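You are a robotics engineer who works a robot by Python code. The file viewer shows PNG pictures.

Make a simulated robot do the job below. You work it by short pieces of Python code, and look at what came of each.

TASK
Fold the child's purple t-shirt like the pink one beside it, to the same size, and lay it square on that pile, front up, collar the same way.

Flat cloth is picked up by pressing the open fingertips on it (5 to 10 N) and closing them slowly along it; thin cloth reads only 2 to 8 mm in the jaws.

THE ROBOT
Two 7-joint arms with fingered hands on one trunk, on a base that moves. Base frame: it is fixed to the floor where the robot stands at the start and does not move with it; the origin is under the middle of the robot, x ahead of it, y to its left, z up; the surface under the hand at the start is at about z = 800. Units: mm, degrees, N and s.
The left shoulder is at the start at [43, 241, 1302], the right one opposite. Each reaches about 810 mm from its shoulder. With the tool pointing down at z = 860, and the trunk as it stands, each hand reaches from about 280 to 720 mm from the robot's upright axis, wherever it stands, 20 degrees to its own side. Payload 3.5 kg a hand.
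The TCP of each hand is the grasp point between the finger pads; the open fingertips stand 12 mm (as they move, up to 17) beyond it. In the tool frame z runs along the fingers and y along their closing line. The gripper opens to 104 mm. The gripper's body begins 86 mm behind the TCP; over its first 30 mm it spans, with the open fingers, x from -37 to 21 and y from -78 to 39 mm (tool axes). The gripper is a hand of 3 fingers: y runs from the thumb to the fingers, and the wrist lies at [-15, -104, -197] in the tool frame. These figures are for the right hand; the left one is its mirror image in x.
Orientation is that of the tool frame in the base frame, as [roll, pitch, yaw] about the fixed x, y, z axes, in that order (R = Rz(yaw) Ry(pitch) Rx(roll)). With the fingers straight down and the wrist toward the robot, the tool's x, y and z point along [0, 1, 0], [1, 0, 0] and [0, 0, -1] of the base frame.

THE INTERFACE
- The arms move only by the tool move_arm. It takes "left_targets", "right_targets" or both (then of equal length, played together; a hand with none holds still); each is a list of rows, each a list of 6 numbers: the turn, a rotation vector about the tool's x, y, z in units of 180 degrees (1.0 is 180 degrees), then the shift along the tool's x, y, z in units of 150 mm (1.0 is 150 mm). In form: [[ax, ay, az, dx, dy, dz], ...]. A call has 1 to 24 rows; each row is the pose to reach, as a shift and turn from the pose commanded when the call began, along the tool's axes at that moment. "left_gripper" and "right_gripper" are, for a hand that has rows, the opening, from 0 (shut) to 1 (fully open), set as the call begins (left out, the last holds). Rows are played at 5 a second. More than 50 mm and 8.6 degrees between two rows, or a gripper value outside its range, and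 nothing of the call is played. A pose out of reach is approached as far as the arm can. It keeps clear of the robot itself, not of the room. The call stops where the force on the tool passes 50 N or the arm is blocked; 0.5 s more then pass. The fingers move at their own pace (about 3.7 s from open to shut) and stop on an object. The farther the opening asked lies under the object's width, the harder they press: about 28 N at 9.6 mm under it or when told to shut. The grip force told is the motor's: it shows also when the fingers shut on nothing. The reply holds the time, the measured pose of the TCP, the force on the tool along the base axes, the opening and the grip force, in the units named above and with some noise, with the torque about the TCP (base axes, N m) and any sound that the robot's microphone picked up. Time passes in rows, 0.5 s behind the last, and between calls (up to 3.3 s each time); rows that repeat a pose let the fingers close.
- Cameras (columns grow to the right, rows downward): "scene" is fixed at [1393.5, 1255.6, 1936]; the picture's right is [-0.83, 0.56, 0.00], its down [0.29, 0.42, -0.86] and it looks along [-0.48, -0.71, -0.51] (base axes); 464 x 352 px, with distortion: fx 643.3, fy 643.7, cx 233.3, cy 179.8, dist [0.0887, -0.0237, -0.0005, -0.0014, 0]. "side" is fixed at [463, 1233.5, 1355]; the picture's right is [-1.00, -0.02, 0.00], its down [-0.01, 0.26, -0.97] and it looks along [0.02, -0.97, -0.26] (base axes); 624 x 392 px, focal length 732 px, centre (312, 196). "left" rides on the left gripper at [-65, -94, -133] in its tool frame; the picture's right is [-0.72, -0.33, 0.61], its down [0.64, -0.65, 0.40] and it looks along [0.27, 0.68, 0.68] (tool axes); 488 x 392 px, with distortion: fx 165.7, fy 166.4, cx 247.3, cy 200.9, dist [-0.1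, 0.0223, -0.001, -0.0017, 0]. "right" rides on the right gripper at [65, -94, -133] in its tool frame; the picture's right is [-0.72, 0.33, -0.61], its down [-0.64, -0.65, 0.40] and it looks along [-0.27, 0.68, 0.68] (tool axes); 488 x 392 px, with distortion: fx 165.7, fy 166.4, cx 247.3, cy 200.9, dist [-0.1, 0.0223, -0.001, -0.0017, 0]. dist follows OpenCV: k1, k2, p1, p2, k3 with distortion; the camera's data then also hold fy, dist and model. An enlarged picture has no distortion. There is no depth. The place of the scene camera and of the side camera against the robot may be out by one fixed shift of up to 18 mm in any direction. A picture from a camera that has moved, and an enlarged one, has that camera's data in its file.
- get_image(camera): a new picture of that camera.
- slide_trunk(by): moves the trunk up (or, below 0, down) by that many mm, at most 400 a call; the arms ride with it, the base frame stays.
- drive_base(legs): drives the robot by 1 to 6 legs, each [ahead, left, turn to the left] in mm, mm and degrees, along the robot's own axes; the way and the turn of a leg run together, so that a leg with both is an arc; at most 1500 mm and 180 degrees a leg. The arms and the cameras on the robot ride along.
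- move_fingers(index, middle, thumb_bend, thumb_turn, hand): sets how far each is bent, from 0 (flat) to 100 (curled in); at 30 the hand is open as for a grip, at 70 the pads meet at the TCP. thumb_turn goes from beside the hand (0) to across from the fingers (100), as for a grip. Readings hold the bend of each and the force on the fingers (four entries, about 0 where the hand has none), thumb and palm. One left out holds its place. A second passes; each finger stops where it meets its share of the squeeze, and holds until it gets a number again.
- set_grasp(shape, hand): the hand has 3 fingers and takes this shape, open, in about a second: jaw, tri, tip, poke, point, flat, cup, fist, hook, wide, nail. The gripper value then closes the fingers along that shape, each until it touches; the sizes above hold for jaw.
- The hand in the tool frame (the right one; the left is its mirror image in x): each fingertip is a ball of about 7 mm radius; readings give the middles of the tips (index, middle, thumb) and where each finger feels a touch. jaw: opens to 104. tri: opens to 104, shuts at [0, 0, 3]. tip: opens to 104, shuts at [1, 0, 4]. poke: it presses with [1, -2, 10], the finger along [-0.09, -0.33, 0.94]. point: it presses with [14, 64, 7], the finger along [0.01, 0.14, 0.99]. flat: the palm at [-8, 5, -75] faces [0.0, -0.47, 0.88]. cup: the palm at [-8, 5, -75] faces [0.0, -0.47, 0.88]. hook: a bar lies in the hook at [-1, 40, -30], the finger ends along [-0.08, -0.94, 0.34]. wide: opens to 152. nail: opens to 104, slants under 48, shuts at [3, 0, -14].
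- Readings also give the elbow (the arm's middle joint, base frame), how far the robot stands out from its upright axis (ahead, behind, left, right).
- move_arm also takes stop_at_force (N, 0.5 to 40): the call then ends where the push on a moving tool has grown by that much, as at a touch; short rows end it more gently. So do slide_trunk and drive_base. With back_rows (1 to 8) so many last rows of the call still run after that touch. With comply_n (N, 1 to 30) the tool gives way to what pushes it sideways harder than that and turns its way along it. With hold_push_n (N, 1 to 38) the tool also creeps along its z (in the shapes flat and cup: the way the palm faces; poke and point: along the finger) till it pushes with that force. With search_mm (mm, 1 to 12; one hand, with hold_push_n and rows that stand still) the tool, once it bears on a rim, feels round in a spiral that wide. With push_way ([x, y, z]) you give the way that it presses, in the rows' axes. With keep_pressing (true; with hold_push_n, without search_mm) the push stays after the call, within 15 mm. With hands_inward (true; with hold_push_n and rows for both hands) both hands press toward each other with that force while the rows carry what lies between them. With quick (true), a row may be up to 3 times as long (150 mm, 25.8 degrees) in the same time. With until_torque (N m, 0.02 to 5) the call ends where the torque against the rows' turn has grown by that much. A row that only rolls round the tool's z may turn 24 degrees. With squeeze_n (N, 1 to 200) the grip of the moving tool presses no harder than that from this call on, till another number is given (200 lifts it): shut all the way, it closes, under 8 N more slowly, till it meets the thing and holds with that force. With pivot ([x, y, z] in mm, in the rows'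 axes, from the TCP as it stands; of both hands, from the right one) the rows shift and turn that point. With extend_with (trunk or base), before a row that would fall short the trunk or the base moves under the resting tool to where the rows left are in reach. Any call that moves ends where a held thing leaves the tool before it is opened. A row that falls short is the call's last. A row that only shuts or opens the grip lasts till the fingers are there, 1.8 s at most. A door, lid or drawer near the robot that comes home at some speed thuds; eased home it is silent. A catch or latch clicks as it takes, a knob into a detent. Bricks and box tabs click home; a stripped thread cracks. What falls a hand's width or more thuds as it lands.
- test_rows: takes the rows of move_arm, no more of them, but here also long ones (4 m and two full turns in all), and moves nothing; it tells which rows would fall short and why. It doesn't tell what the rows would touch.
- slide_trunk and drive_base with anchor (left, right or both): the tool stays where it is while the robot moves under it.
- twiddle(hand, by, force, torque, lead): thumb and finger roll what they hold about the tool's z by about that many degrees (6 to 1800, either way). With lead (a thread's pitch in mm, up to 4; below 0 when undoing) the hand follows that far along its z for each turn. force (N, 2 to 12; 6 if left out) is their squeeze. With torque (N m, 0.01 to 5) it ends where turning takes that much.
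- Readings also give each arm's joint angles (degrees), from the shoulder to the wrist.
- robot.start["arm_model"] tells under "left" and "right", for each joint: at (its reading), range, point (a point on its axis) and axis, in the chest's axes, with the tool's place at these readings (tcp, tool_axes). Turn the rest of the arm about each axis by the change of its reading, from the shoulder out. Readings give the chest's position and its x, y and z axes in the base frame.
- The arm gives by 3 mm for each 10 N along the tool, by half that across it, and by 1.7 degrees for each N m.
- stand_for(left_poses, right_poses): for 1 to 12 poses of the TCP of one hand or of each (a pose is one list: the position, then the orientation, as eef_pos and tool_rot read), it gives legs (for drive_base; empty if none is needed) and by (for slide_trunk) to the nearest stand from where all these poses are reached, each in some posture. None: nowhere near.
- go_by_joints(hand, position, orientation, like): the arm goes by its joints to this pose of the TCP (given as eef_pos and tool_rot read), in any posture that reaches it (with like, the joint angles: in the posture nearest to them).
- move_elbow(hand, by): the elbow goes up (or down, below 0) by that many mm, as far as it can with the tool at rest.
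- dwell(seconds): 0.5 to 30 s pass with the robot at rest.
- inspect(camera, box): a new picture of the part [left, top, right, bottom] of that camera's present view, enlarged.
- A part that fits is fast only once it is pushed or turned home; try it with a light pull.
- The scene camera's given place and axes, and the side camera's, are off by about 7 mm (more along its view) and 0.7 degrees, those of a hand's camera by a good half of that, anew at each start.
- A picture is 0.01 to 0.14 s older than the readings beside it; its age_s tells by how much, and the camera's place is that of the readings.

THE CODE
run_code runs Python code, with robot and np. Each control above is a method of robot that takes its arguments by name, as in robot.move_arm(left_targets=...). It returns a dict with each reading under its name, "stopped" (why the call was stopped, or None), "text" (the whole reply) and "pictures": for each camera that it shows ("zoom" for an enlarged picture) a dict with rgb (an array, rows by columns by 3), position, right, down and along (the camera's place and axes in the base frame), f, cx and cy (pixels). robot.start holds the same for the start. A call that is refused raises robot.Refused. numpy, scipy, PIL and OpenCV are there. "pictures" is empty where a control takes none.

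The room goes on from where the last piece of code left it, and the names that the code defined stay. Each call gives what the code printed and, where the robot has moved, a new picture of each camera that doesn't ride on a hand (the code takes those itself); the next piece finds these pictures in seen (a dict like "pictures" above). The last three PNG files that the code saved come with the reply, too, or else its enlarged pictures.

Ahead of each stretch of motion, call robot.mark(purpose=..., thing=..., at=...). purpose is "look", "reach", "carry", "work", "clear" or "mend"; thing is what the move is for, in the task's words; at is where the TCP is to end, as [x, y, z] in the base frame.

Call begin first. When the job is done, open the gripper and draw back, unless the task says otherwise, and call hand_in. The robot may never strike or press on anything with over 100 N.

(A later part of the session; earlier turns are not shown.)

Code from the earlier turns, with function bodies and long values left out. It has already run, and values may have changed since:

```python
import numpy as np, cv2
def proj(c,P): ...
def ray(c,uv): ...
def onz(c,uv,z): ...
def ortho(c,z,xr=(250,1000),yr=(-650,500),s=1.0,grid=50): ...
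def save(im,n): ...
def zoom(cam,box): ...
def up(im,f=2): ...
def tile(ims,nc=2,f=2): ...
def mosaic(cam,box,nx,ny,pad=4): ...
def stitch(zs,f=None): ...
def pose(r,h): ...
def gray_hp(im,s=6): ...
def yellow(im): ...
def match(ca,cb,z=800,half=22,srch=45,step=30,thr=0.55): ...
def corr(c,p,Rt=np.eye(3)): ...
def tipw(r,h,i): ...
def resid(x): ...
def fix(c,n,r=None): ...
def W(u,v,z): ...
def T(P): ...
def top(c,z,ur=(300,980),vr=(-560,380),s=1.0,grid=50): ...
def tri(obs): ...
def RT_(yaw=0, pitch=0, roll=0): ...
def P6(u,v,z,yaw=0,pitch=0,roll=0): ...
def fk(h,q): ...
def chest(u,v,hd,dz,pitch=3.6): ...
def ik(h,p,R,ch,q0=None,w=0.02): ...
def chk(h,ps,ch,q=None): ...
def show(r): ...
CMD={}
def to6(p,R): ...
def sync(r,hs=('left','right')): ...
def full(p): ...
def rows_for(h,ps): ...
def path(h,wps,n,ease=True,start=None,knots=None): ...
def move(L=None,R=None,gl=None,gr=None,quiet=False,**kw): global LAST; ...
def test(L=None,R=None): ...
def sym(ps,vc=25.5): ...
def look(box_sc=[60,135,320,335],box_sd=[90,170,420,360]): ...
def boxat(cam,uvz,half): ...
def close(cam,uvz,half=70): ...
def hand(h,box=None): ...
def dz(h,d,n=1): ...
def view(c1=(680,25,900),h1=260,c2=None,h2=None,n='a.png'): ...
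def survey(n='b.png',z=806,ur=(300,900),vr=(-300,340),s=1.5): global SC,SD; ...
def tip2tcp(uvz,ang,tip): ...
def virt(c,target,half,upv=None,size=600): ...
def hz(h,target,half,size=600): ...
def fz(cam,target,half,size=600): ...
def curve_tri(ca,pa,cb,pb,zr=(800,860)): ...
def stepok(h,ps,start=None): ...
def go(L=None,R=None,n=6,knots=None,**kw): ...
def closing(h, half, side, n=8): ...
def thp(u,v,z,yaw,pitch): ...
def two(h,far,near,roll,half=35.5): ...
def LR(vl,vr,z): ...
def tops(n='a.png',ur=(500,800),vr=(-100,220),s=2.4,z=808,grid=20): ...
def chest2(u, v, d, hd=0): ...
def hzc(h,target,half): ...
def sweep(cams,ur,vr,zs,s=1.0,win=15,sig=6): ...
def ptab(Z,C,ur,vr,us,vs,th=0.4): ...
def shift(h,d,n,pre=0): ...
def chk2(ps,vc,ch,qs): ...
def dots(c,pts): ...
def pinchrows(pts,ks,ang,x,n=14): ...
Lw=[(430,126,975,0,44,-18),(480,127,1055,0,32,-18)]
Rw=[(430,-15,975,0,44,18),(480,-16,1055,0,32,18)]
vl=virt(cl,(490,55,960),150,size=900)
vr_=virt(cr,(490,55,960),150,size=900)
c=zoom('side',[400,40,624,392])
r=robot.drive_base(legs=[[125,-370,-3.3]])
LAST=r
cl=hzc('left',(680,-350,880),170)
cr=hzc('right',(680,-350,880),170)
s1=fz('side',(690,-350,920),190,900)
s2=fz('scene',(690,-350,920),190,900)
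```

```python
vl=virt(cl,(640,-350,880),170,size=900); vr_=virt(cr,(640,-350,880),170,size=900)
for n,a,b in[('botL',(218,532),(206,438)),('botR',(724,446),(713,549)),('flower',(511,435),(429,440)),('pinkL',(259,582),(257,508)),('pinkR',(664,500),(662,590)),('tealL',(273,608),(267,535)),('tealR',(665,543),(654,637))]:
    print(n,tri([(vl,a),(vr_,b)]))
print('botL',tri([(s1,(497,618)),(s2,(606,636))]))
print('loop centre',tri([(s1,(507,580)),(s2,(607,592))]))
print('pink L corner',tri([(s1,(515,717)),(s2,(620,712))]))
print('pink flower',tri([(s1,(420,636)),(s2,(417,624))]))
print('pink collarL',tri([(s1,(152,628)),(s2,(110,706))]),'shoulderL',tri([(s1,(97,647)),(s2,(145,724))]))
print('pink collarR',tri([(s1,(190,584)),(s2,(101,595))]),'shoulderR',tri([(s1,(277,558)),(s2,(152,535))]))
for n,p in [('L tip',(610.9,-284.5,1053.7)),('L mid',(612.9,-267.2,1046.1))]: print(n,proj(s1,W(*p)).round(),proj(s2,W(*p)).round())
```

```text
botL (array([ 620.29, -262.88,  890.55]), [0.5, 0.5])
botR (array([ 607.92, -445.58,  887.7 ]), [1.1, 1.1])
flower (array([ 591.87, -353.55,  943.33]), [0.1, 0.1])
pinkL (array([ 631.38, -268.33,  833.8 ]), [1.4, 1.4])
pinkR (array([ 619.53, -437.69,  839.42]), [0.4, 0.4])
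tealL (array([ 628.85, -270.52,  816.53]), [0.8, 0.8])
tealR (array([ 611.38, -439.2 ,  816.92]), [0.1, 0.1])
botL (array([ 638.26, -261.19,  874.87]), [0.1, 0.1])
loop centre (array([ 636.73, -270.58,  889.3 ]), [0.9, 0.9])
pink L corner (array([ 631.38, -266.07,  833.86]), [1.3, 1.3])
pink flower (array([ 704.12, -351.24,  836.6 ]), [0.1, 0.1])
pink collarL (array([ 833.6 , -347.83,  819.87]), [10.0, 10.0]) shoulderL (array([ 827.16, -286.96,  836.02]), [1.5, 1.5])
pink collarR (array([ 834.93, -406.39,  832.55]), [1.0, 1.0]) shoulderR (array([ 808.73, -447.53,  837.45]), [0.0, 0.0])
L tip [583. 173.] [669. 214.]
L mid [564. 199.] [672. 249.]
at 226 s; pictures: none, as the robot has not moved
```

```python
def pair(u,z,pitch,vc,half=71.5,yaw=-3.2,roll=18):
    a=np.radians(yaw); du=-np.sin(a)*half; dv=np.cos(a)*half
    return (u+du,vc+dv,z,yaw,pitch,-roll),(u-du,vc-dv,z,yaw,pitch,roll)
l,rr=pair(608,1030,13,-347.5)
test([l],[rr])
robot.mark(purpose='carry',thing="lay the folded purple t-shirt on the pile",at=W(800,-286,862).tolist())
r=go([l],[rr],n=5)
s1=fz('side',(680,-350,915),160,900); s2=fz('scene',(680,-350,915),160,900)
save(tile([s1['rgb'],s2['rgb']],f=1),'c.png')
cl=hzc('left',(640,-350,880),150); cr=hzc('right',(640,-350,880),150)
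vl=virt(cl,(630,-350,880),150,size=900); vr_=virt(cr,(630,-350,880),150,size=900)
save(((tile([vl['rgb'],vr_['rgb']],f=1)/255.)**0.8*255).astype(np.uint8),'a.png')
```

```text
every row is in reach
left fingertips at the last pose, as now bent (base frame): [[508.0, -446.0, 1029.0], [514.0, -428.0, 1023.0], [496.0, -436.0, 1024.0]]
right fingertips at the last pose, as now bent (base frame): [[465.0, -567.0, 1029.0], [459.0, -583.0, 1023.0], [447.0, -568.0, 1023.0]]
t 227.7 stopped None
left uvz [ 611.5 -275.  1029.7] F [-0.9  0.4  0. ] w 0.0 gf 27.5 ff [0.0, 0.0, 0.0, 0.1, 0.0, 0.0] q [ 51.  28. -35. 119.  28. -85.  53.]
    tips [[614.6, -281.6, 1028.9], [614.1, -264.2, 1021.4], [599.3, -275.4, 1023.6]] elbow [ 348.   -3. 1019.]
right uvz [ 603.4 -418.5 1030.1] F [-2.8 -0.1  1.1] w 0.0 gf 28.0 ff [0.0, 0.0, 0.0, 0.0, 0.1, 0.0] q [ 51.  12. -38. 115.  15. -92.  53.]
    tips [[607.2, -411.6, 1029.0], [605.7, -428.2, 1022.6], [590.1, -417.3, 1022.2]] elbow [ 334. -658. 1001.]
base [  55.6 -357.1] -2.8 chest [ 105.5 -360.5 1203.1] pitch 7.4 [-297.0, 457.0]
NOTE ["left joints allow a turn about the tool's z of: [220.0, -40.0]", "right joints allow a turn about the tool's z of: [40.0, -220.0]"]
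at 228 s; pictures: scene, side, c.png, a.png
```

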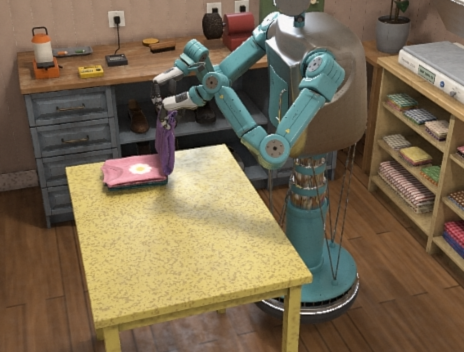

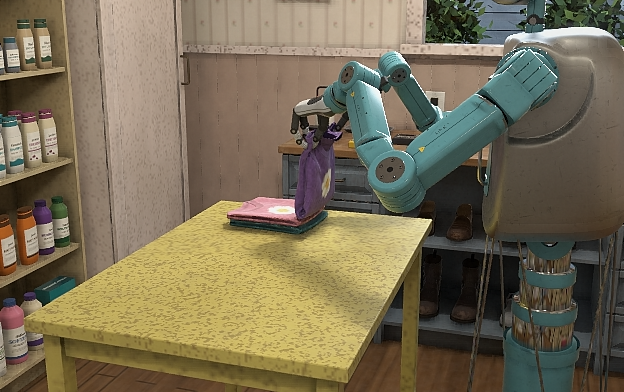

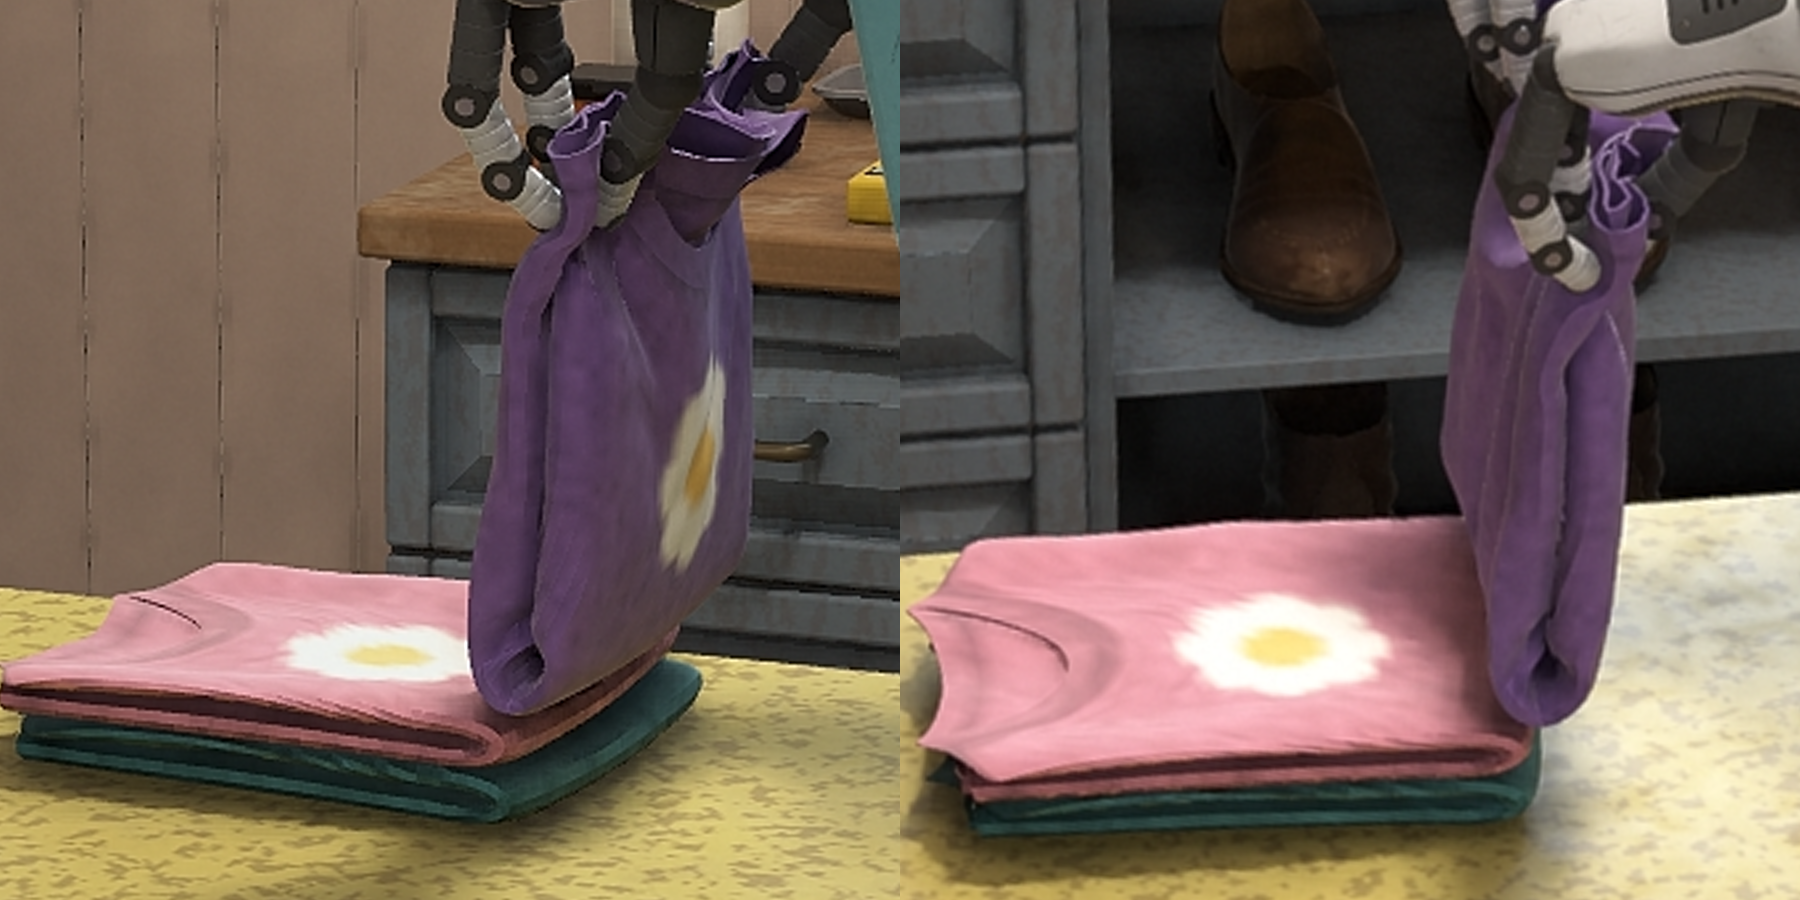

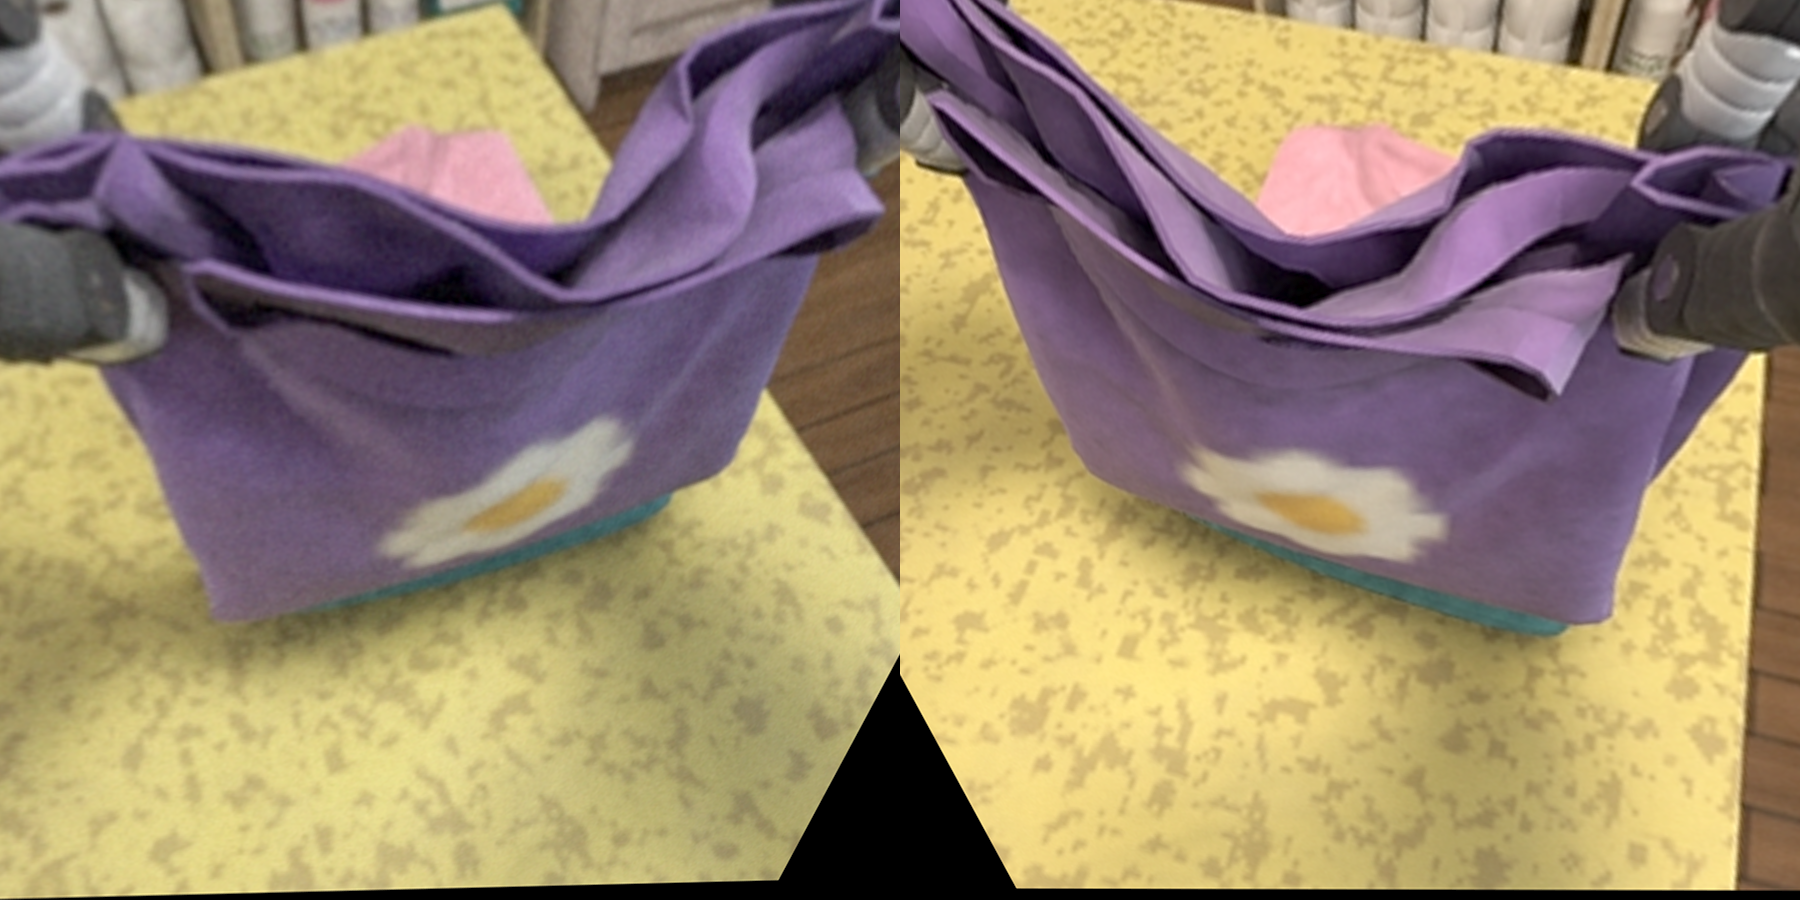

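```python
print('botL',tri([(s1,(508,716)),(s2,(640,725))]))
print('loop centre',tri([(s1,(522,668)),(s2,(645,675))]))
print('pink L corner',tri([(s1,(505,745)),(s2,(628,745))]))
for n,a,b in[('botL',(213,615),(190,470)),('botR',(730,465),(710,620)),('flower',(516,508),(412,513)),('collarR',(880,210),(658,396)),('collarL',(190,270),(32,97)),('collar mid',(520,318),(370,322))]:
    print(n,tri([(vl,a),(vr_,b)]))
```

```text
botL (array([ 627.16, -260.05,  847.82]), [0.7, 0.7])
loop centre (array([ 624.42, -267.12,  863.34]), [1.0, 1.0])
pink L corner (array([ 630.2 , -266.72,  835.73]), [1.2, 1.2])
botL (array([ 611.43, -259.62,  858.82]), [1.0, 1.0])
botR (array([ 599.29, -444.35,  860.65]), [1.5, 1.5])
flower (array([ 584.77, -351.15,  921.12]), [0.3, 0.3])
collarR (array([ 562.86, -400.71, 1033.15]), [1.4, 1.4])
collarL (array([ 583.21, -291.08, 1046.5 ]), [0.6, 0.6])
collar mid (array([ 584.01, -346.23, 1006.05]), [0.8, 0.8])
at 228 s; pictures: none, as the robot has not moved
```

```python
qs=[np.array(LAST['left_joint angles']),np.array(LAST['right_joint angles'])]
WP=[(608,1030,13,-347.5),(615,1019,13,-347.5),(640,1006,10,-348.5),(684,992,6,-351),(734,964,0,-353.5),(775,922,-6,-356),(796,885,-10,-357),(802,867,-13,-357.5)]
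for ub in(125,138):
    ch=chest2(ub,-361,-100,-2.8); print(ub)
    P=[pair(u,z,p,v) for u,z,p,v in WP]
    for h,i in(('left',0),('right',1)):
        q=qs[i]
        for pp in P:
            p=pp[i]; q,e,pts=ik(h,W(*p[:3]),RT_(*p[3:]),ch,q); print(h[0],np.round(p).astype(int).tolist(),'err %.0f'%e,q.round().astype(int).tolist(),'el',pts[3].round())
# table leg
cl=hand('left'); cr=hand('right')
save(tile([fz('side',(250,-380,500),450,800)['rgb'],fz('scene',(250,-380,400),500,800)['rgb']],f=1),'b.png')
```

```text
125
l [612, -276, 1030, -3, 13, -18] err 0 [46, 31, -35, 134, 27, -93, 60] el [ 395.    8. 1007.]
l [619, -276, 1019, -3, 13, -18] err 0 [45, 31, -35, 133, 26, -91, 59] el [ 390.   10. 1003.]
l [644, -277, 1006, -3, 10, -18] err 0 [46, 30, -35, 125, 28, -88, 56] el [ 398.    2. 1006.]
l [688, -280, 992, -3, 6, -18] err 0 [51, 26, -36, 111, 32, -85, 51] el [ 417.  -15. 1015.]
l [738, -282, 964, -3, 0, -18] err 0 [56, 21, -37, 92, 35, -80, 44] el [ 440.  -42. 1029.]
l [779, -285, 922, -3, -6, -18] err 0 [62, 15, -38, 70, 38, -74, 36] el [ 460.  -76. 1046.]
l [800, -286, 885, -3, -10, -18] err 0 [66, 9, -38, 51, 40, -68, 28] el [ 473. -106. 1063.]
l [806, -286, 867, -3, -13, -18] err 0 [70, 5, -37, 37, 42, -64, 23] el [ 482. -128. 1080.]
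r [604, -419, 1030, -3, 13, 18] err 0 [46, 13, -40, 129, 12, -101, 57] el [ 382. -665.  983.]
r [611, -419, 1019, -3, 13, 18] err 0 [45, 14, -41, 127, 12, -99, 57] el [ 377. -668.  980.]
r [636, -420, 1006, -3, 10, 18] err 0 [47, 13, -39, 120, 15, -95, 55] el [ 383. -665.  984.]
r [680, -422, 992, -3, 6, 18] err 0 [51, 11, -37, 107, 19, -90, 51] el [ 399. -656.  998.]
r [730, -425, 964, -3, 0, 18] err 0 [56, 8, -36, 88, 23, -84, 46] el [ 420. -639. 1019.]
r [771, -427, 922, -3, -6, 18] err 0 [62, 3, -35, 65, 27, -75, 39] el [ 439. -616. 1043.]
r [792, -428, 885, -3, -10, 18] err 0 [67, -2, -34, 44, 30, -67, 32] el [ 453. -591. 1069.]
r [798, -429, 867, -3, -13, 18] err 0 [73, -7, -32, 26, 32, -60, 26] el [ 464. -568. 1100.]
138
l [612, -276, 1030, -3, 13, -18] err 0 [45, 31, -35, 137, 27, -95, 61] el [ 405.   10. 1004.]
l [619, -276, 1019, -3, 13, -18] err 0 [44, 32, -35, 135, 25, -92, 60] el [ 399.   12. 1001.]
l [644, -277, 1006, -3, 10, -18] err 0 [45, 30, -35, 128, 28, -90, 57] el [ 407.    5. 1003.]
l [688, -280, 992, -3, 6, -18] err 0 [50, 27, -36, 115, 31, -86, 53] el [ 425.  -12. 1012.]
l [738, -282, 964, -3, 0, -18] err 0 [55, 22, -37, 96, 35, -81, 46] el [ 447.  -37. 1024.]
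l [779, -285, 922, -3, -6, -18] err 0 [60, 16, -38, 75, 38, -75, 38] el [ 466.  -69. 1038.]
l [800, -286, 885, -3, -10, -18] err 0 [63, 11, -38, 58, 40, -70, 31] el [ 478.  -95. 1051.]
l [806, -286, 867, -3, -13, -18] err 0 [66, 8, -38, 47, 41, -68, 27] el [ 486. -113. 1063.]
r [604, -419, 1030, -3, 13, 18] err 0 [46, 13, -41, 132, 12, -103, 58] el [ 392. -666.  980.]
r [611, -419, 1019, -3, 13, 18] err 0 [44, 14, -41, 130, 11, -100, 58] el [ 386. -669.  977.]
r [636, -420, 1006, -3, 10, 18] err 0 [46, 13, -40, 123, 14, -97, 56] el [ 392. -667.  981.]
r [680, -422, 992, -3, 6, 18] err 0 [49, 12, -37, 110, 19, -92, 52] el [ 407. -659.  993.]
r [730, -425, 964, -3, 0, 18] err 0 [54, 8, -36, 92, 23, -85, 47] el [ 427. -643. 1012.]
r [771, -427, 922, -3, -6, 18] err 0 [59, 4, -35, 70, 27, -77, 40] el [ 445. -622. 1033.]
r [792, -428, 885, -3, -10, 18] err 0 [64, 0, -34, 52, 29, -70, 35] el [ 458. -601. 1053.]
r [798, -429, 867, -3, -13, 18] err 0 [68, -3, -33, 39, 31, -66, 31] el [ 467. -585. 1072.]
at 228 s; pictures: b.png
```

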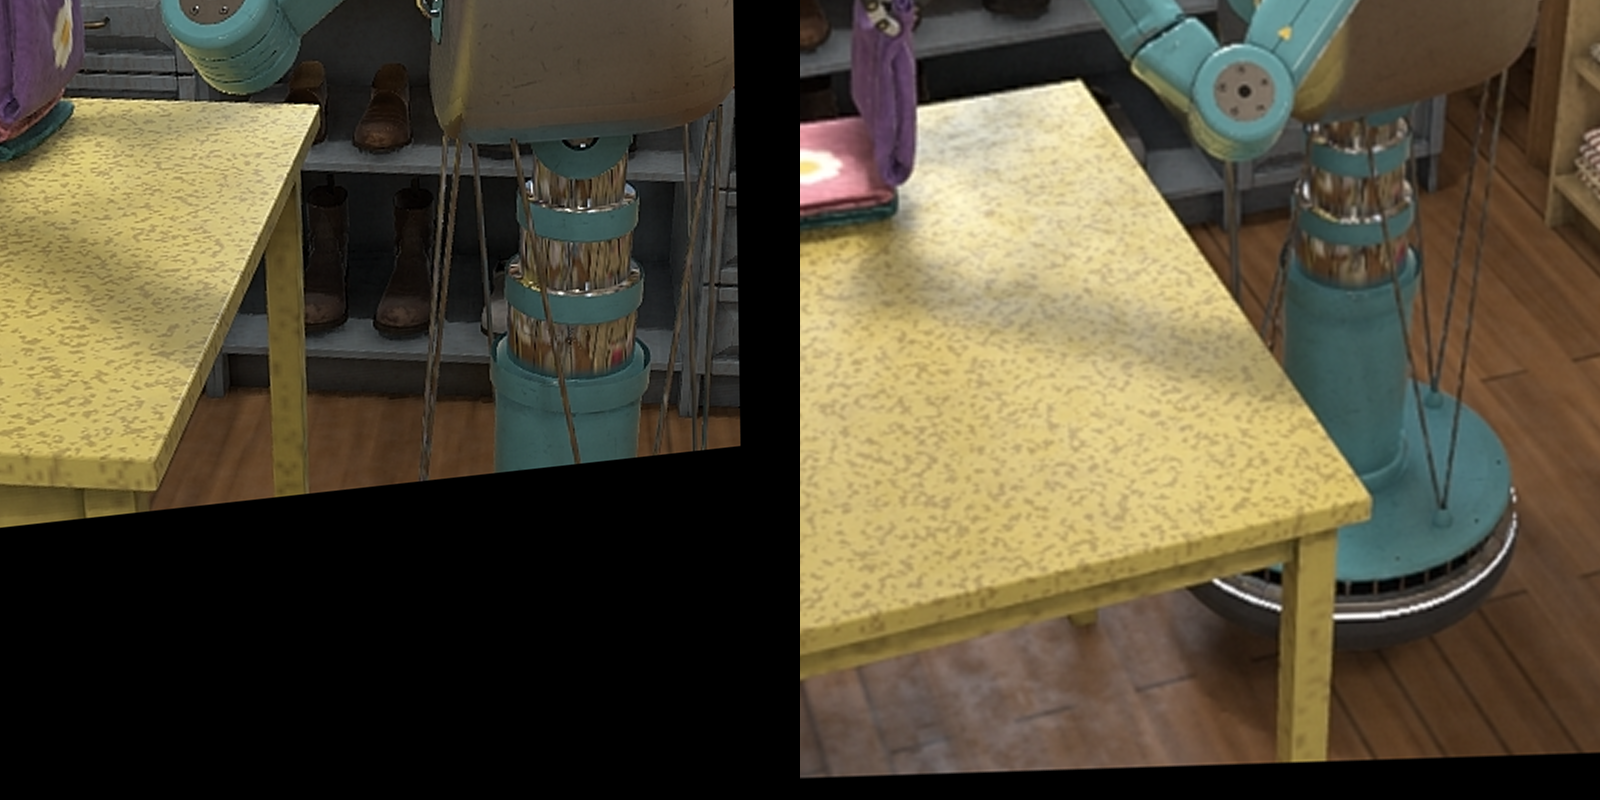

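```python
s2=fz('scene',(250,-380,100),330,1000); im=s2['rgb'].copy()
a=np.linspace(0,2*np.pi,90)
for R_,z_,col in[(240,60,(255,0,0))]:
    for x,y in proj(s2,W(55.6+R_*np.cos(a),-357+R_*np.sin(a),np.full(90,z_))): cv2.circle(im,(int(x),int(y)),2,col,-1)
for p in[(372,-440,0),(372,-480,0),(412,-440,0),(412,-480,0)]:
    x,y=proj(s2,W(*p)); cv2.circle(im,(int(x),int(y)),3,(0,255,0),-1)
s1=fz('side',(380,-460,650),150,1000); im1=s1['rgb'].copy()
for p in[(372,-440,600),(372,-480,600),(412,-440,600),(412,-480,600),(352,-498,801)]:
    x,y=proj(s1,W(*p)); cv2.circle(im1,(int(x),int(y)),4,(255,0,0),-1)
save(np.hstack([im,im1]),'b.png')
```

```text
at 228 s; pictures: b.png
```

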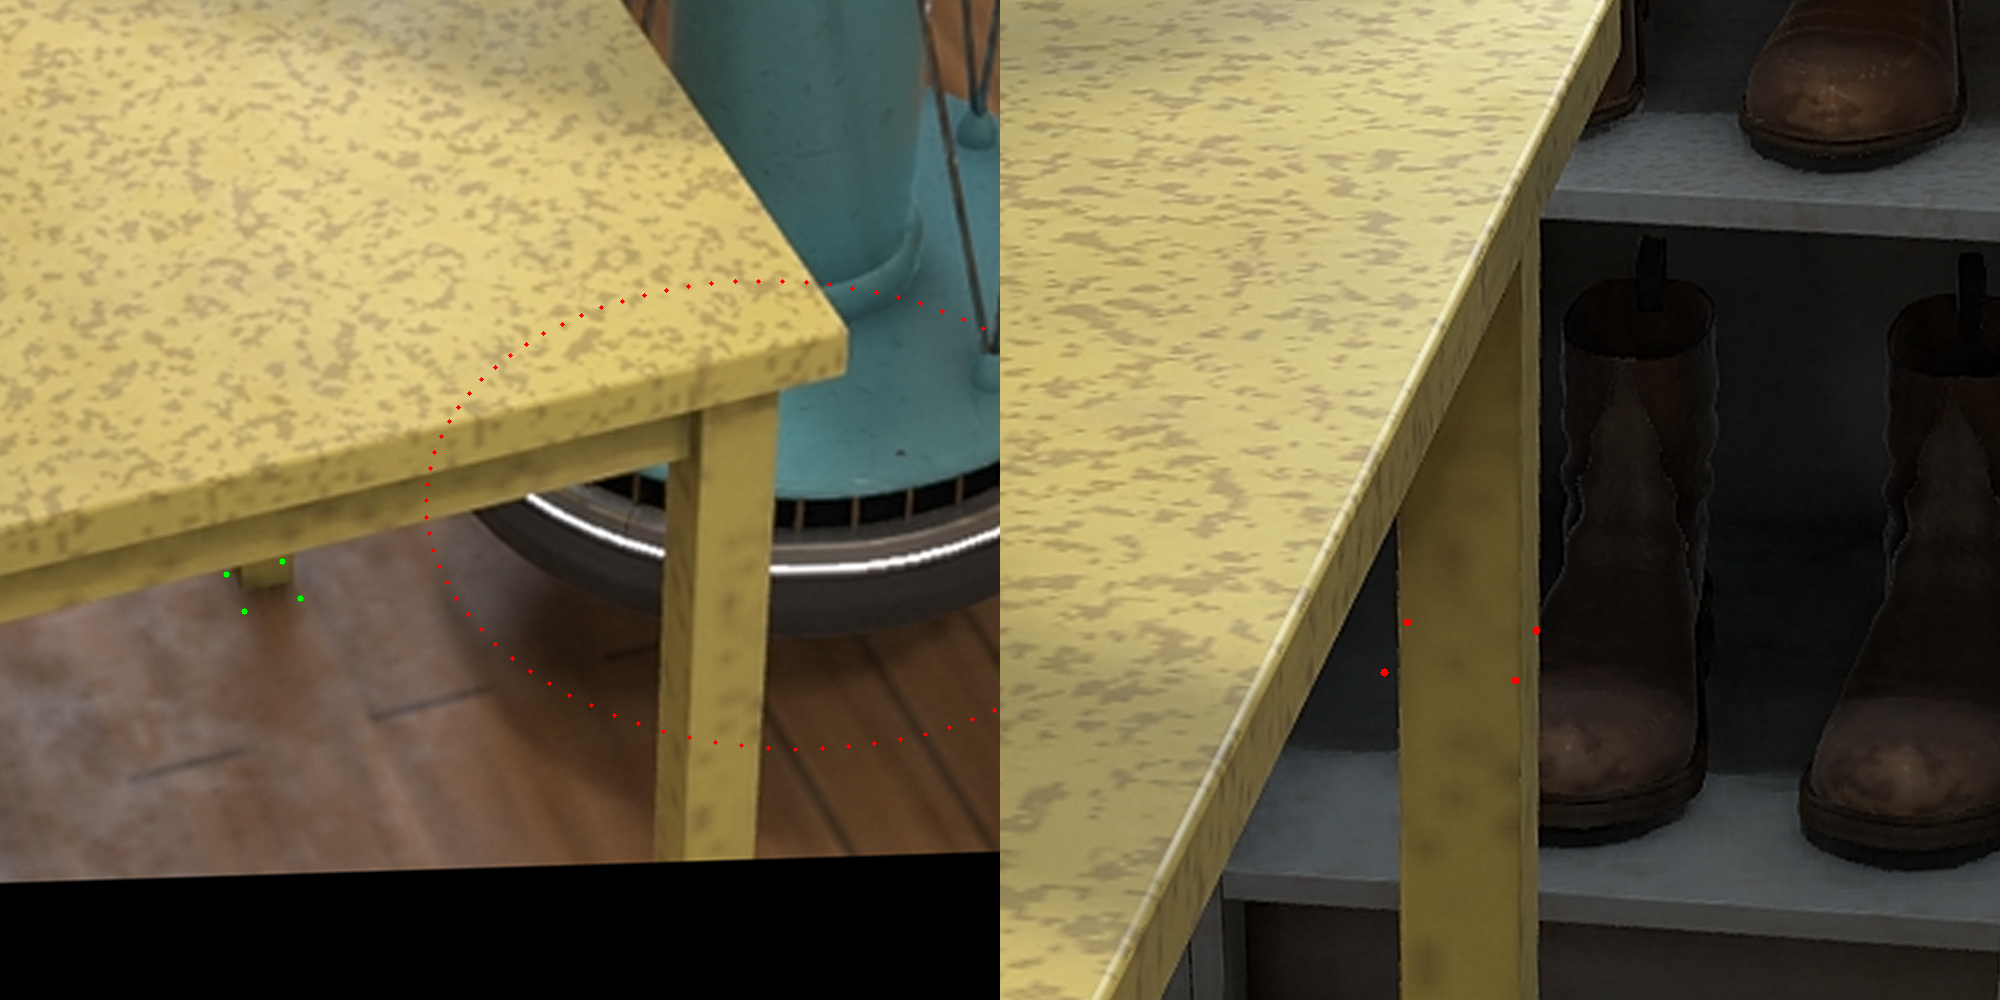

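```python
r=robot.drive_base(legs=[[80,22,0]],anchor='both'); LAST=r; sync(r); show(r); print(CMD)
s1=fz('side',(680,-350,915),160,900); s2=fz('scene',(680,-350,915),160,900)
save(tile([s1['rgb'],s2['rgb']],f=1),'c.png')
P=[pair(u,z,p,v) for u,z,p,v in WP[1:]]
test([p[0] for p in P],[p[1] for p in P])
```

```text
t 230.5 stopped None
left uvz [ 612.7 -275.5 1029.1] F [-0.7  0.5 -0.3] w 0.0 gf 28.1 ff [0.0, 0.1, 0.1, 0.0, 0.0, 0.0] q [ 46.  28. -38. 136.  23. -97.  61.]
    tips [[615.8, -282.2, 1028.3], [615.4, -264.8, 1020.8], [600.5, -275.9, 1023.0]] elbow [ 416.   12. 1000.]
right uvz [ 604.1 -419.3 1029.3] F [-1.8 -0.4  0.4] w 0.0 gf 27.9 ff [0.1, 0.0, 0.1, 0.1, 0.1, 0.1] q [  44.   16.  -38.  134.   14. -102.   56.]
    tips [[607.9, -412.5, 1028.2], [606.3, -429.1, 1021.8], [590.8, -418.1, 1021.4]] elbow [ 385. -661.  977.]
base [ 139.8 -342.4] -2.8 chest [ 187.3 -342.5 1203.1] pitch 7.5 [-297.0, 457.0]
{'left': array([ 612.69, -275.53, 1029.1 ,   -3.39,   13.26,  -17.79]), 'right': array([ 604.06, -419.3 , 1029.3 ,   -3.16,   13.24,   17.99])}
every row is in reach
left fingertips at the last pose, as now bent (base frame): [[691.0, -512.0, 865.0], [694.0, -493.0, 860.0], [676.0, -501.0, 867.0]]
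right fingertips at the last pose, as now bent (base frame): [[648.0, -632.0, 865.0], [639.0, -647.0, 860.0], [628.0, -632.0, 867.0]]
at 231 s; pictures: scene, side, c.png
```

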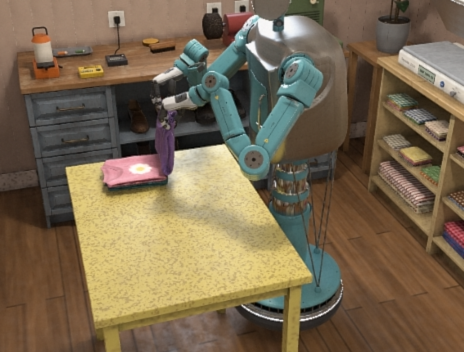

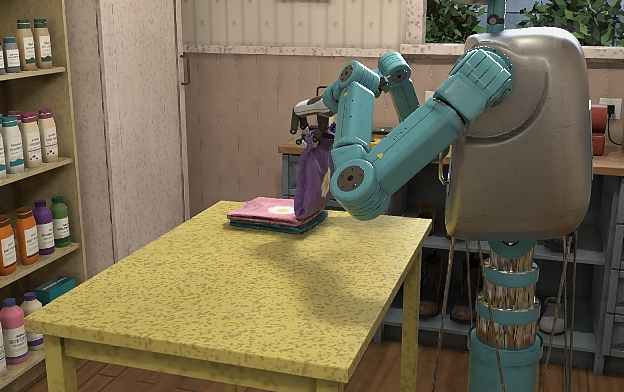

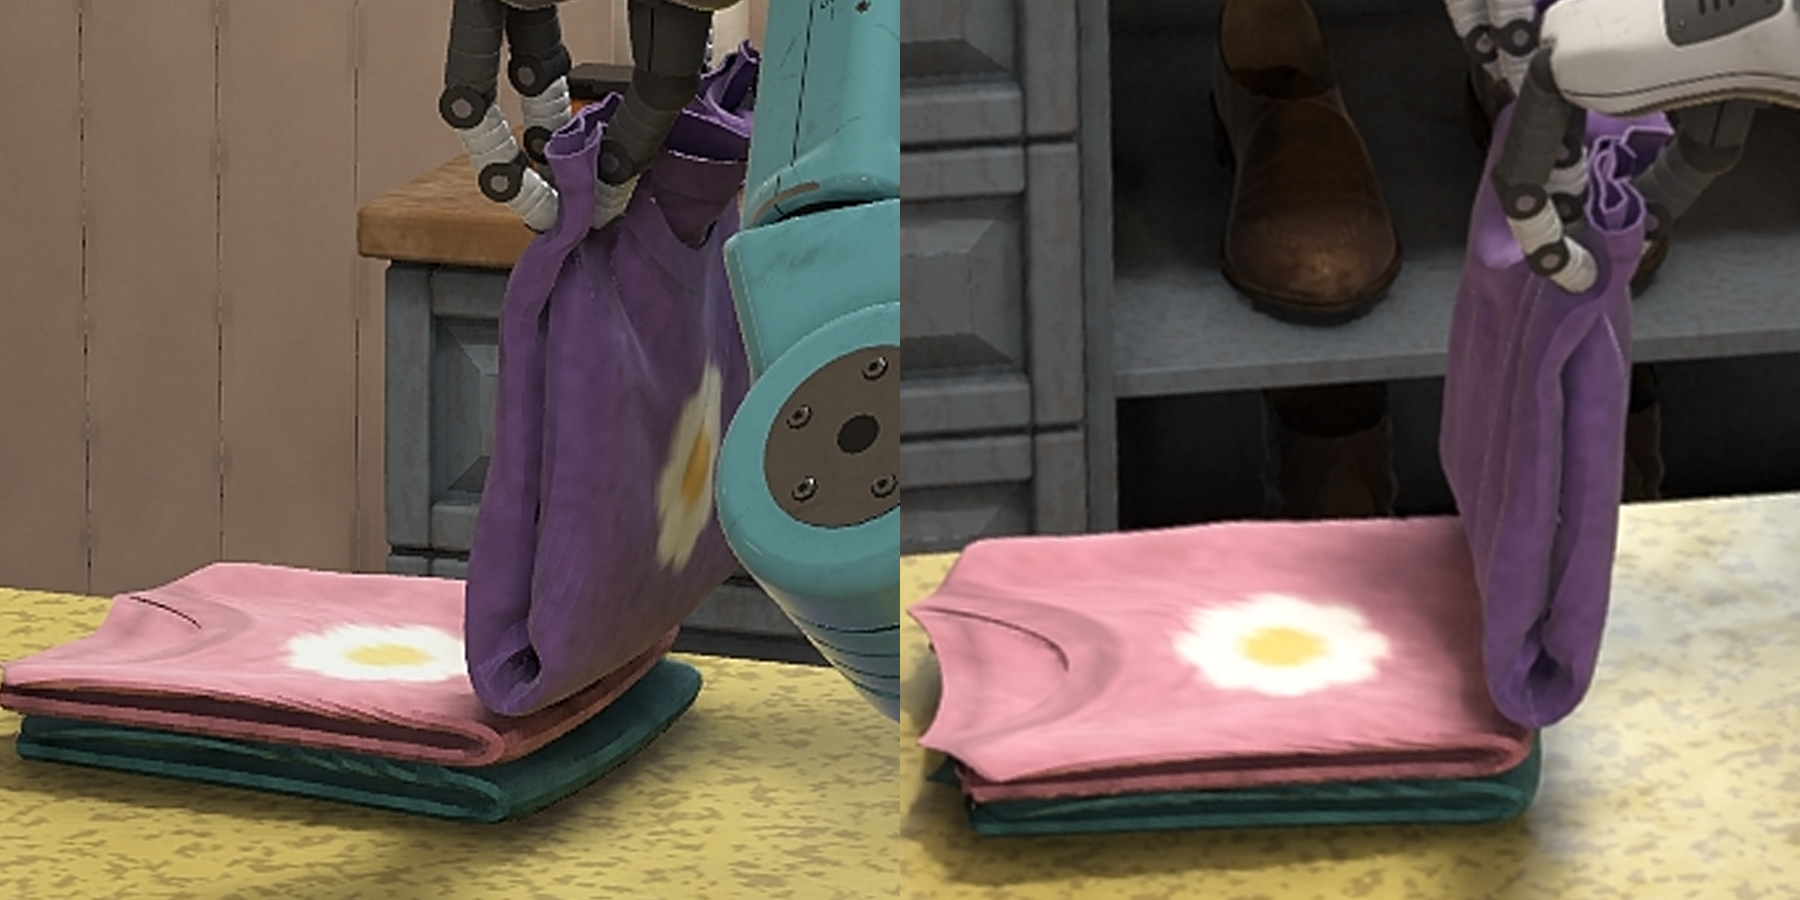

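```python
WP=[(613,1016,13,-347.5),(634,1004,10,-348.5),(678,989,6,-351),(726,962,0,-353.5)]
P=[pair(u,z,p,v) for u,z,p,v in WP]
robot.mark(purpose='carry',thing="lay the folded purple t-shirt on the pile",at=W(806,-286,867).tolist())
r=go([p[0] for p in P],[p[1] for p in P],n=12,knots=[0,0.17,0.36,0.66,1])
s1=fz('side',(710,-350,880),150,900); s2=fz('scene',(710,-350,880),150,900)
save(tile([s1['rgb'],s2['rgb']],f=1),'c.png')
cl=hzc('left',(680,-350,870),150); cr=hzc('right',(680,-350,870),150)
vl=virt(cl,(680,-350,870),150,size=900); vr_=virt(cr,(680,-350,870),150,size=900)
save(((tile([vl['rgb'],vr_['rgb']],f=1)/255.)**0.8*255).astype(np.uint8),'a.png')
```

```text
t 234.2 stopped None
left uvz [ 729.5 -282.7  962.1] F [-1.   0.6 -0.3] w 0.0 gf 28.3 ff [0.1, 0.0, 0.1, 0.0, 0.0, 0.0] q [ 54.  20. -38.  98.  32. -83.  48.]
    tips [[732.4, -289.4, 960.6], [730.5, -271.1, 954.8], [716.3, -283.1, 959.0]] elbow [ 450.  -28. 1018.]
right uvz [ 721.8 -425.   961.8] F [-1.9 -0.6  0.2] w 0.0 gf 28.4 ff [0.1, 0.0, 0.0, 0.0, 0.0, 0.0] q [ 53.  12. -36.  96.  26. -86.  48.]
    tips [[725.3, -418.2, 960.0], [722.3, -434.7, 953.9], [706.0, -424.5, 957.3]] elbow [ 421. -644. 1008.]
base [ 140.  -342.3] -2.8 chest [ 187.3 -342.5 1203. ] pitch 7.5 [-297.0, 457.0]
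NOTE ["left joints allow a turn about the tool's z of: [110.0, -110.0]", "right joints allow a turn about the tool's z of: [100.0, -110.0]"]
at 234 s; pictures: scene, side, c.png, a.png
```

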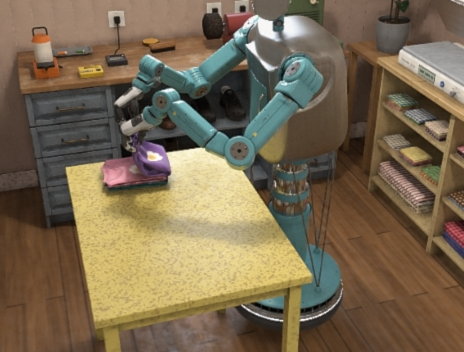

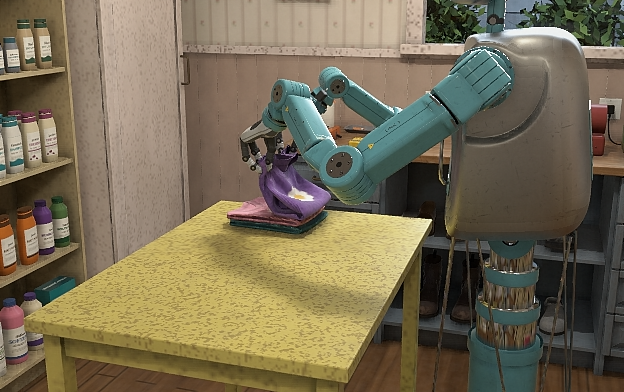

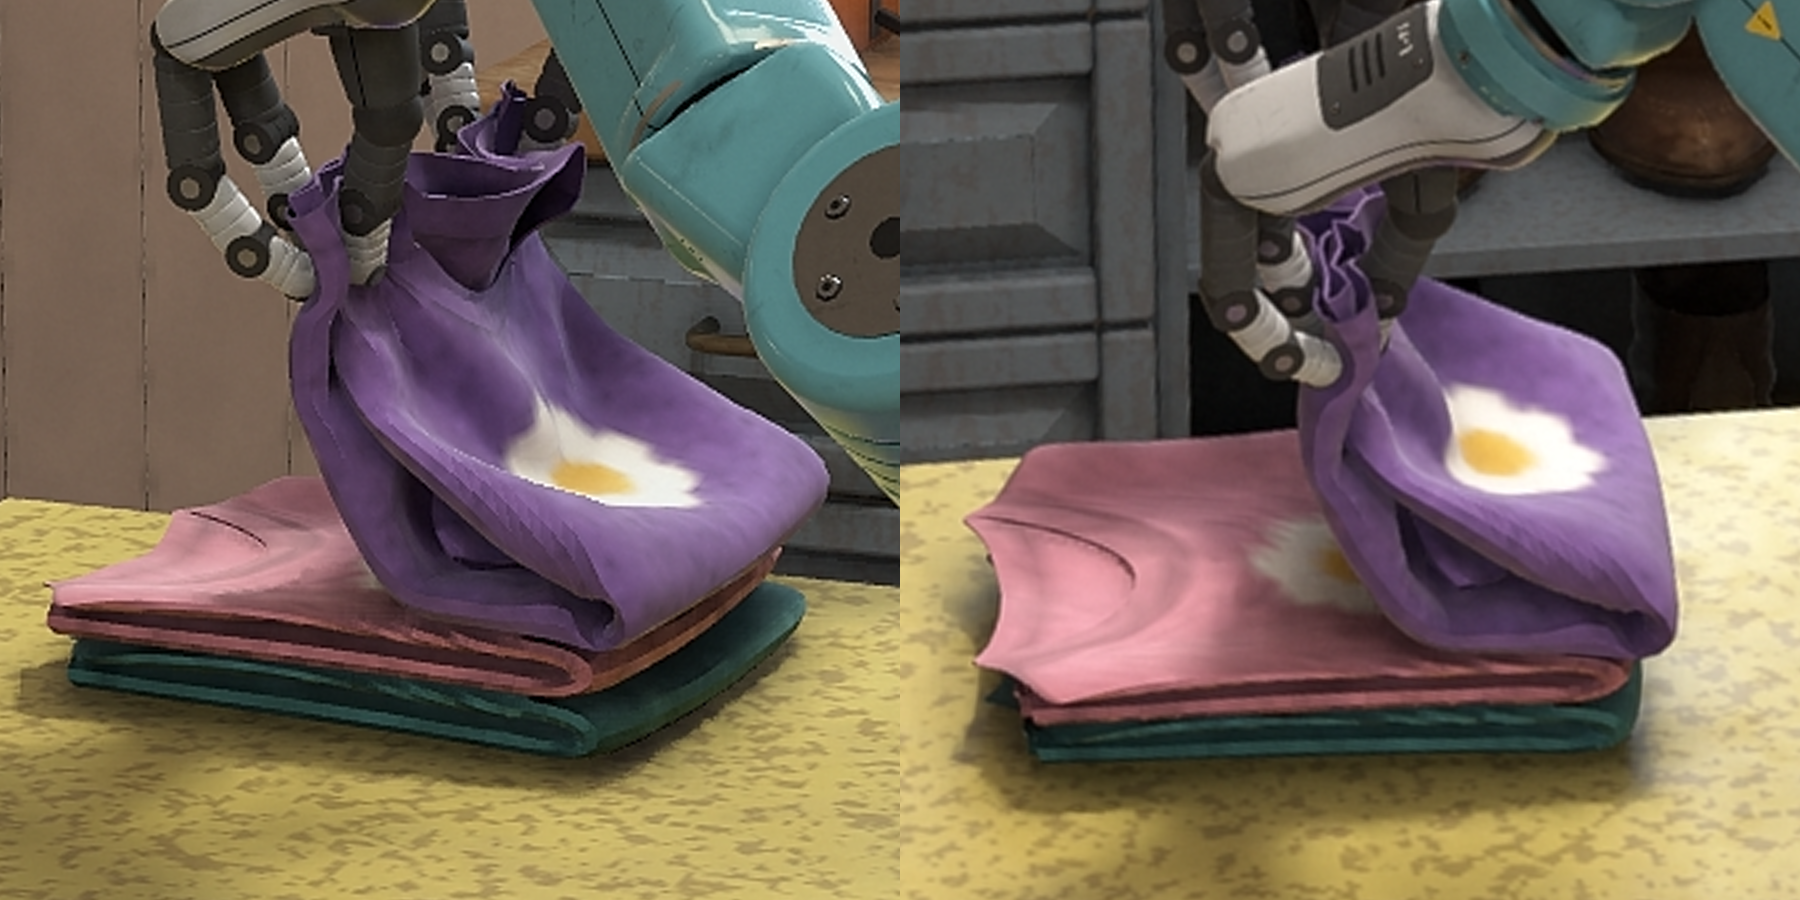

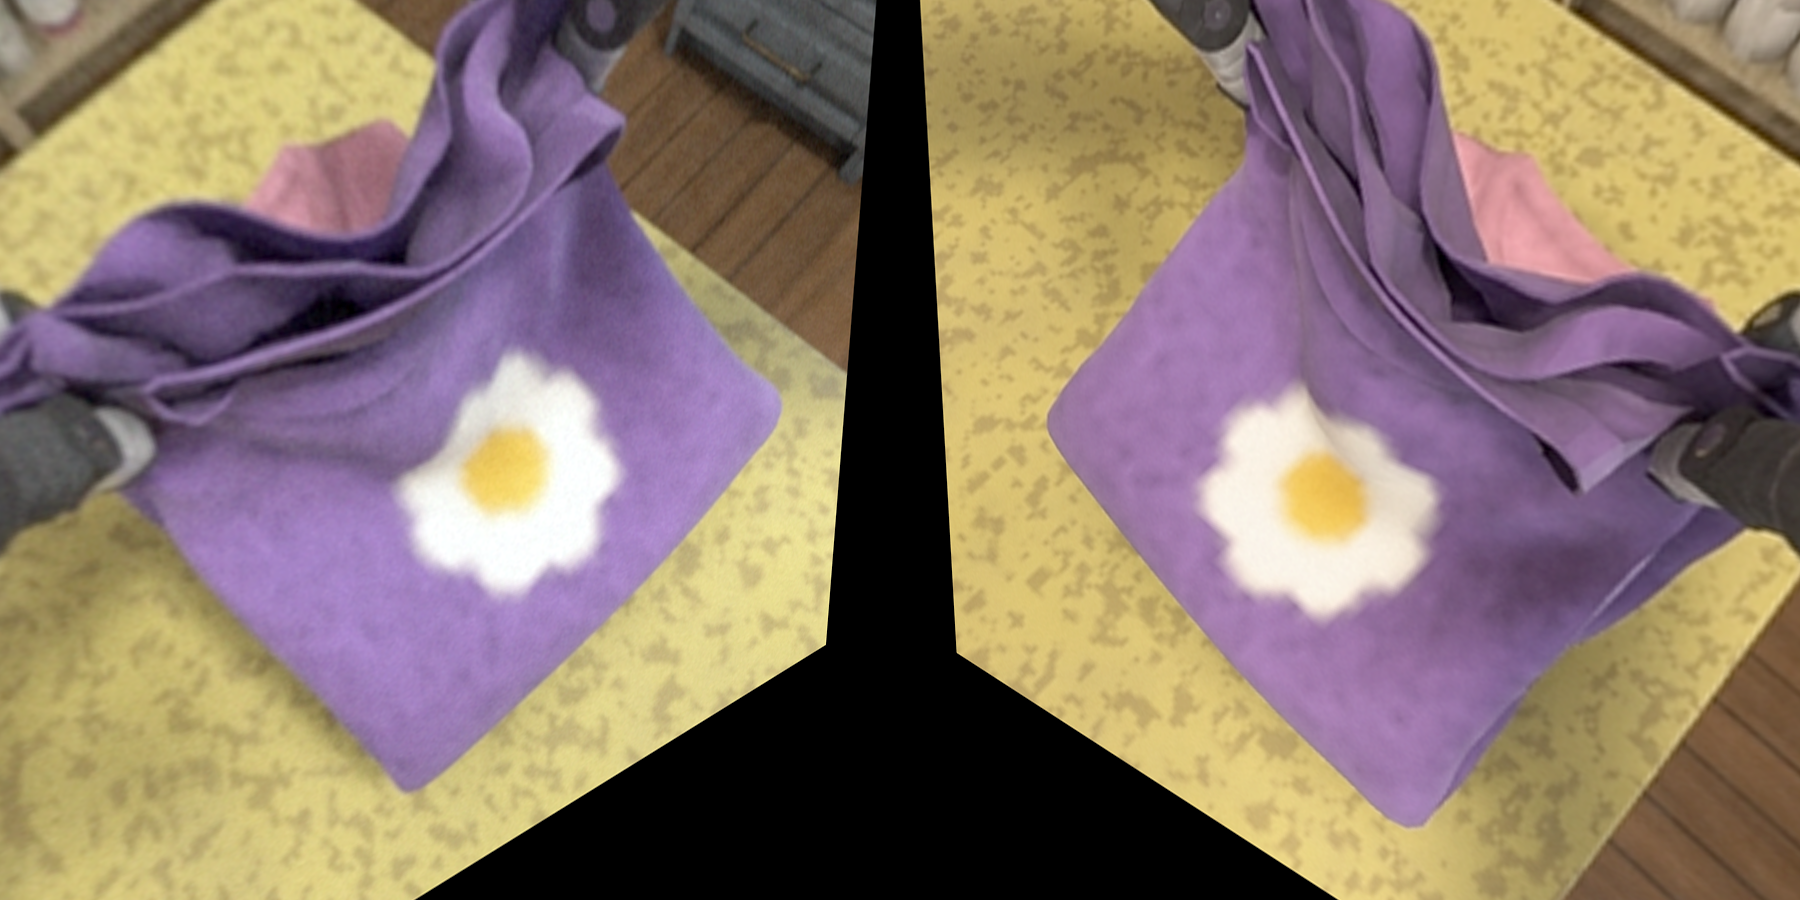

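```python
for n,a,b in[('foldL',(410,793),(148,420)),('foldR',(781,405),(512,827)),('flower',(505,469),(424,497)),('collarR',(622,122),(680,490))]:
    print(n,tri([(vl,a),(vr_,b)]))
print('foldL',tri([(s1,(624,630)),(s2,(775,635))]))
print('pink L corner',tri([(s1,(592,675)),(s2,(735,672))]))
print('knee',tri([(s1,(400,603)),(s2,(520,645))]))
```

```text
foldL (array([ 618.24, -263.74,  863.5 ]), [1.0, 1.0])
foldR (array([ 607.17, -440.98,  864.04]), [0.1, 0.1])
flower (array([ 661.35, -355.77,  877.15]), [0.0, 0.0])
collarR (array([ 681.87, -407.86,  972.06]), [1.0, 1.0])
foldL (array([ 616.87, -256.15,  853.89]), [0.7, 0.7])
pink L corner (array([ 628.92, -261.98,  836.86]), [1.4, 1.4])
knee (array([ 698.01, -270.59,  849.56]), [0.4, 0.4])
at 234 s; pictures: none, as the robot has not moved
```

```python
WP=[(768,924,-6,-355.5,72),(793,888,-12,-356.5,73),(802,866,-16,-357,73.5)]
P=[pair(u,z,p,v,half=h) for u,z,p,v,h in WP]
test([p[0] for p in P],[p[1] for p in P])
r=go([p[0] for p in P],[p[1] for p in P],n=10)
s1=fz('side',(730,-350,860),140,900); s2=fz('scene',(730,-350,860),140,900)
save(tile([s1['rgb'],s2['rgb']],f=1),'c.png')
tops('a.png',ur=(580,900),vr=(-500,-200),s=2.6,z=860)
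```

```text
every row is in reach
left fingertips at the last pose, as now bent (base frame): [[691.0, -509.0, 864.0], [695.0, -491.0, 860.0], [677.0, -499.0, 867.0]]
right fingertips at the last pose, as now bent (base frame): [[647.0, -633.0, 864.0], [638.0, -648.0, 859.0], [627.0, -634.0, 866.0]]
t 237.0 stopped None
left uvz [ 805.8 -284.5  867.5] F [-1.1  0.   0.8] w 0.0 gf 27.5 ff [0.0, 0.1, 0.1, 0.0, 0.1, 0.0] q [ 69.   4. -38.  40.  41. -68.  27.]
    tips [[806.4, -291.6, 865.4], [805.1, -274.8, 860.0], [792.2, -284.8, 868.1]] elbow [ 495. -113. 1076.]
right uvz [ 797.7 -429.5  866.5] F [-2.8 -0.5  1.7] w 0.0 gf 28.3 ff [0.0, 0.1, 0.0, 0.0, 0.0, 0.0] q [ 70.  -0. -38.  36.  38. -67.  29.]
    tips [[799.4, -422.7, 864.9], [796.0, -439.0, 858.5], [781.3, -429.1, 866.4]] elbow [ 473. -577. 1082.]
base [ 140.  -342.3] -2.8 chest [ 187.1 -342.6 1202.8] pitch 7.5 [-297.0, 457.0]
NOTE ["left joints allow a turn about the tool's z of: [30.0, -30.0]", "right joints allow a turn about the tool's z of: [20.0, -20.0]"]
at 237 s; pictures: scene, side, c.png, a.png
```

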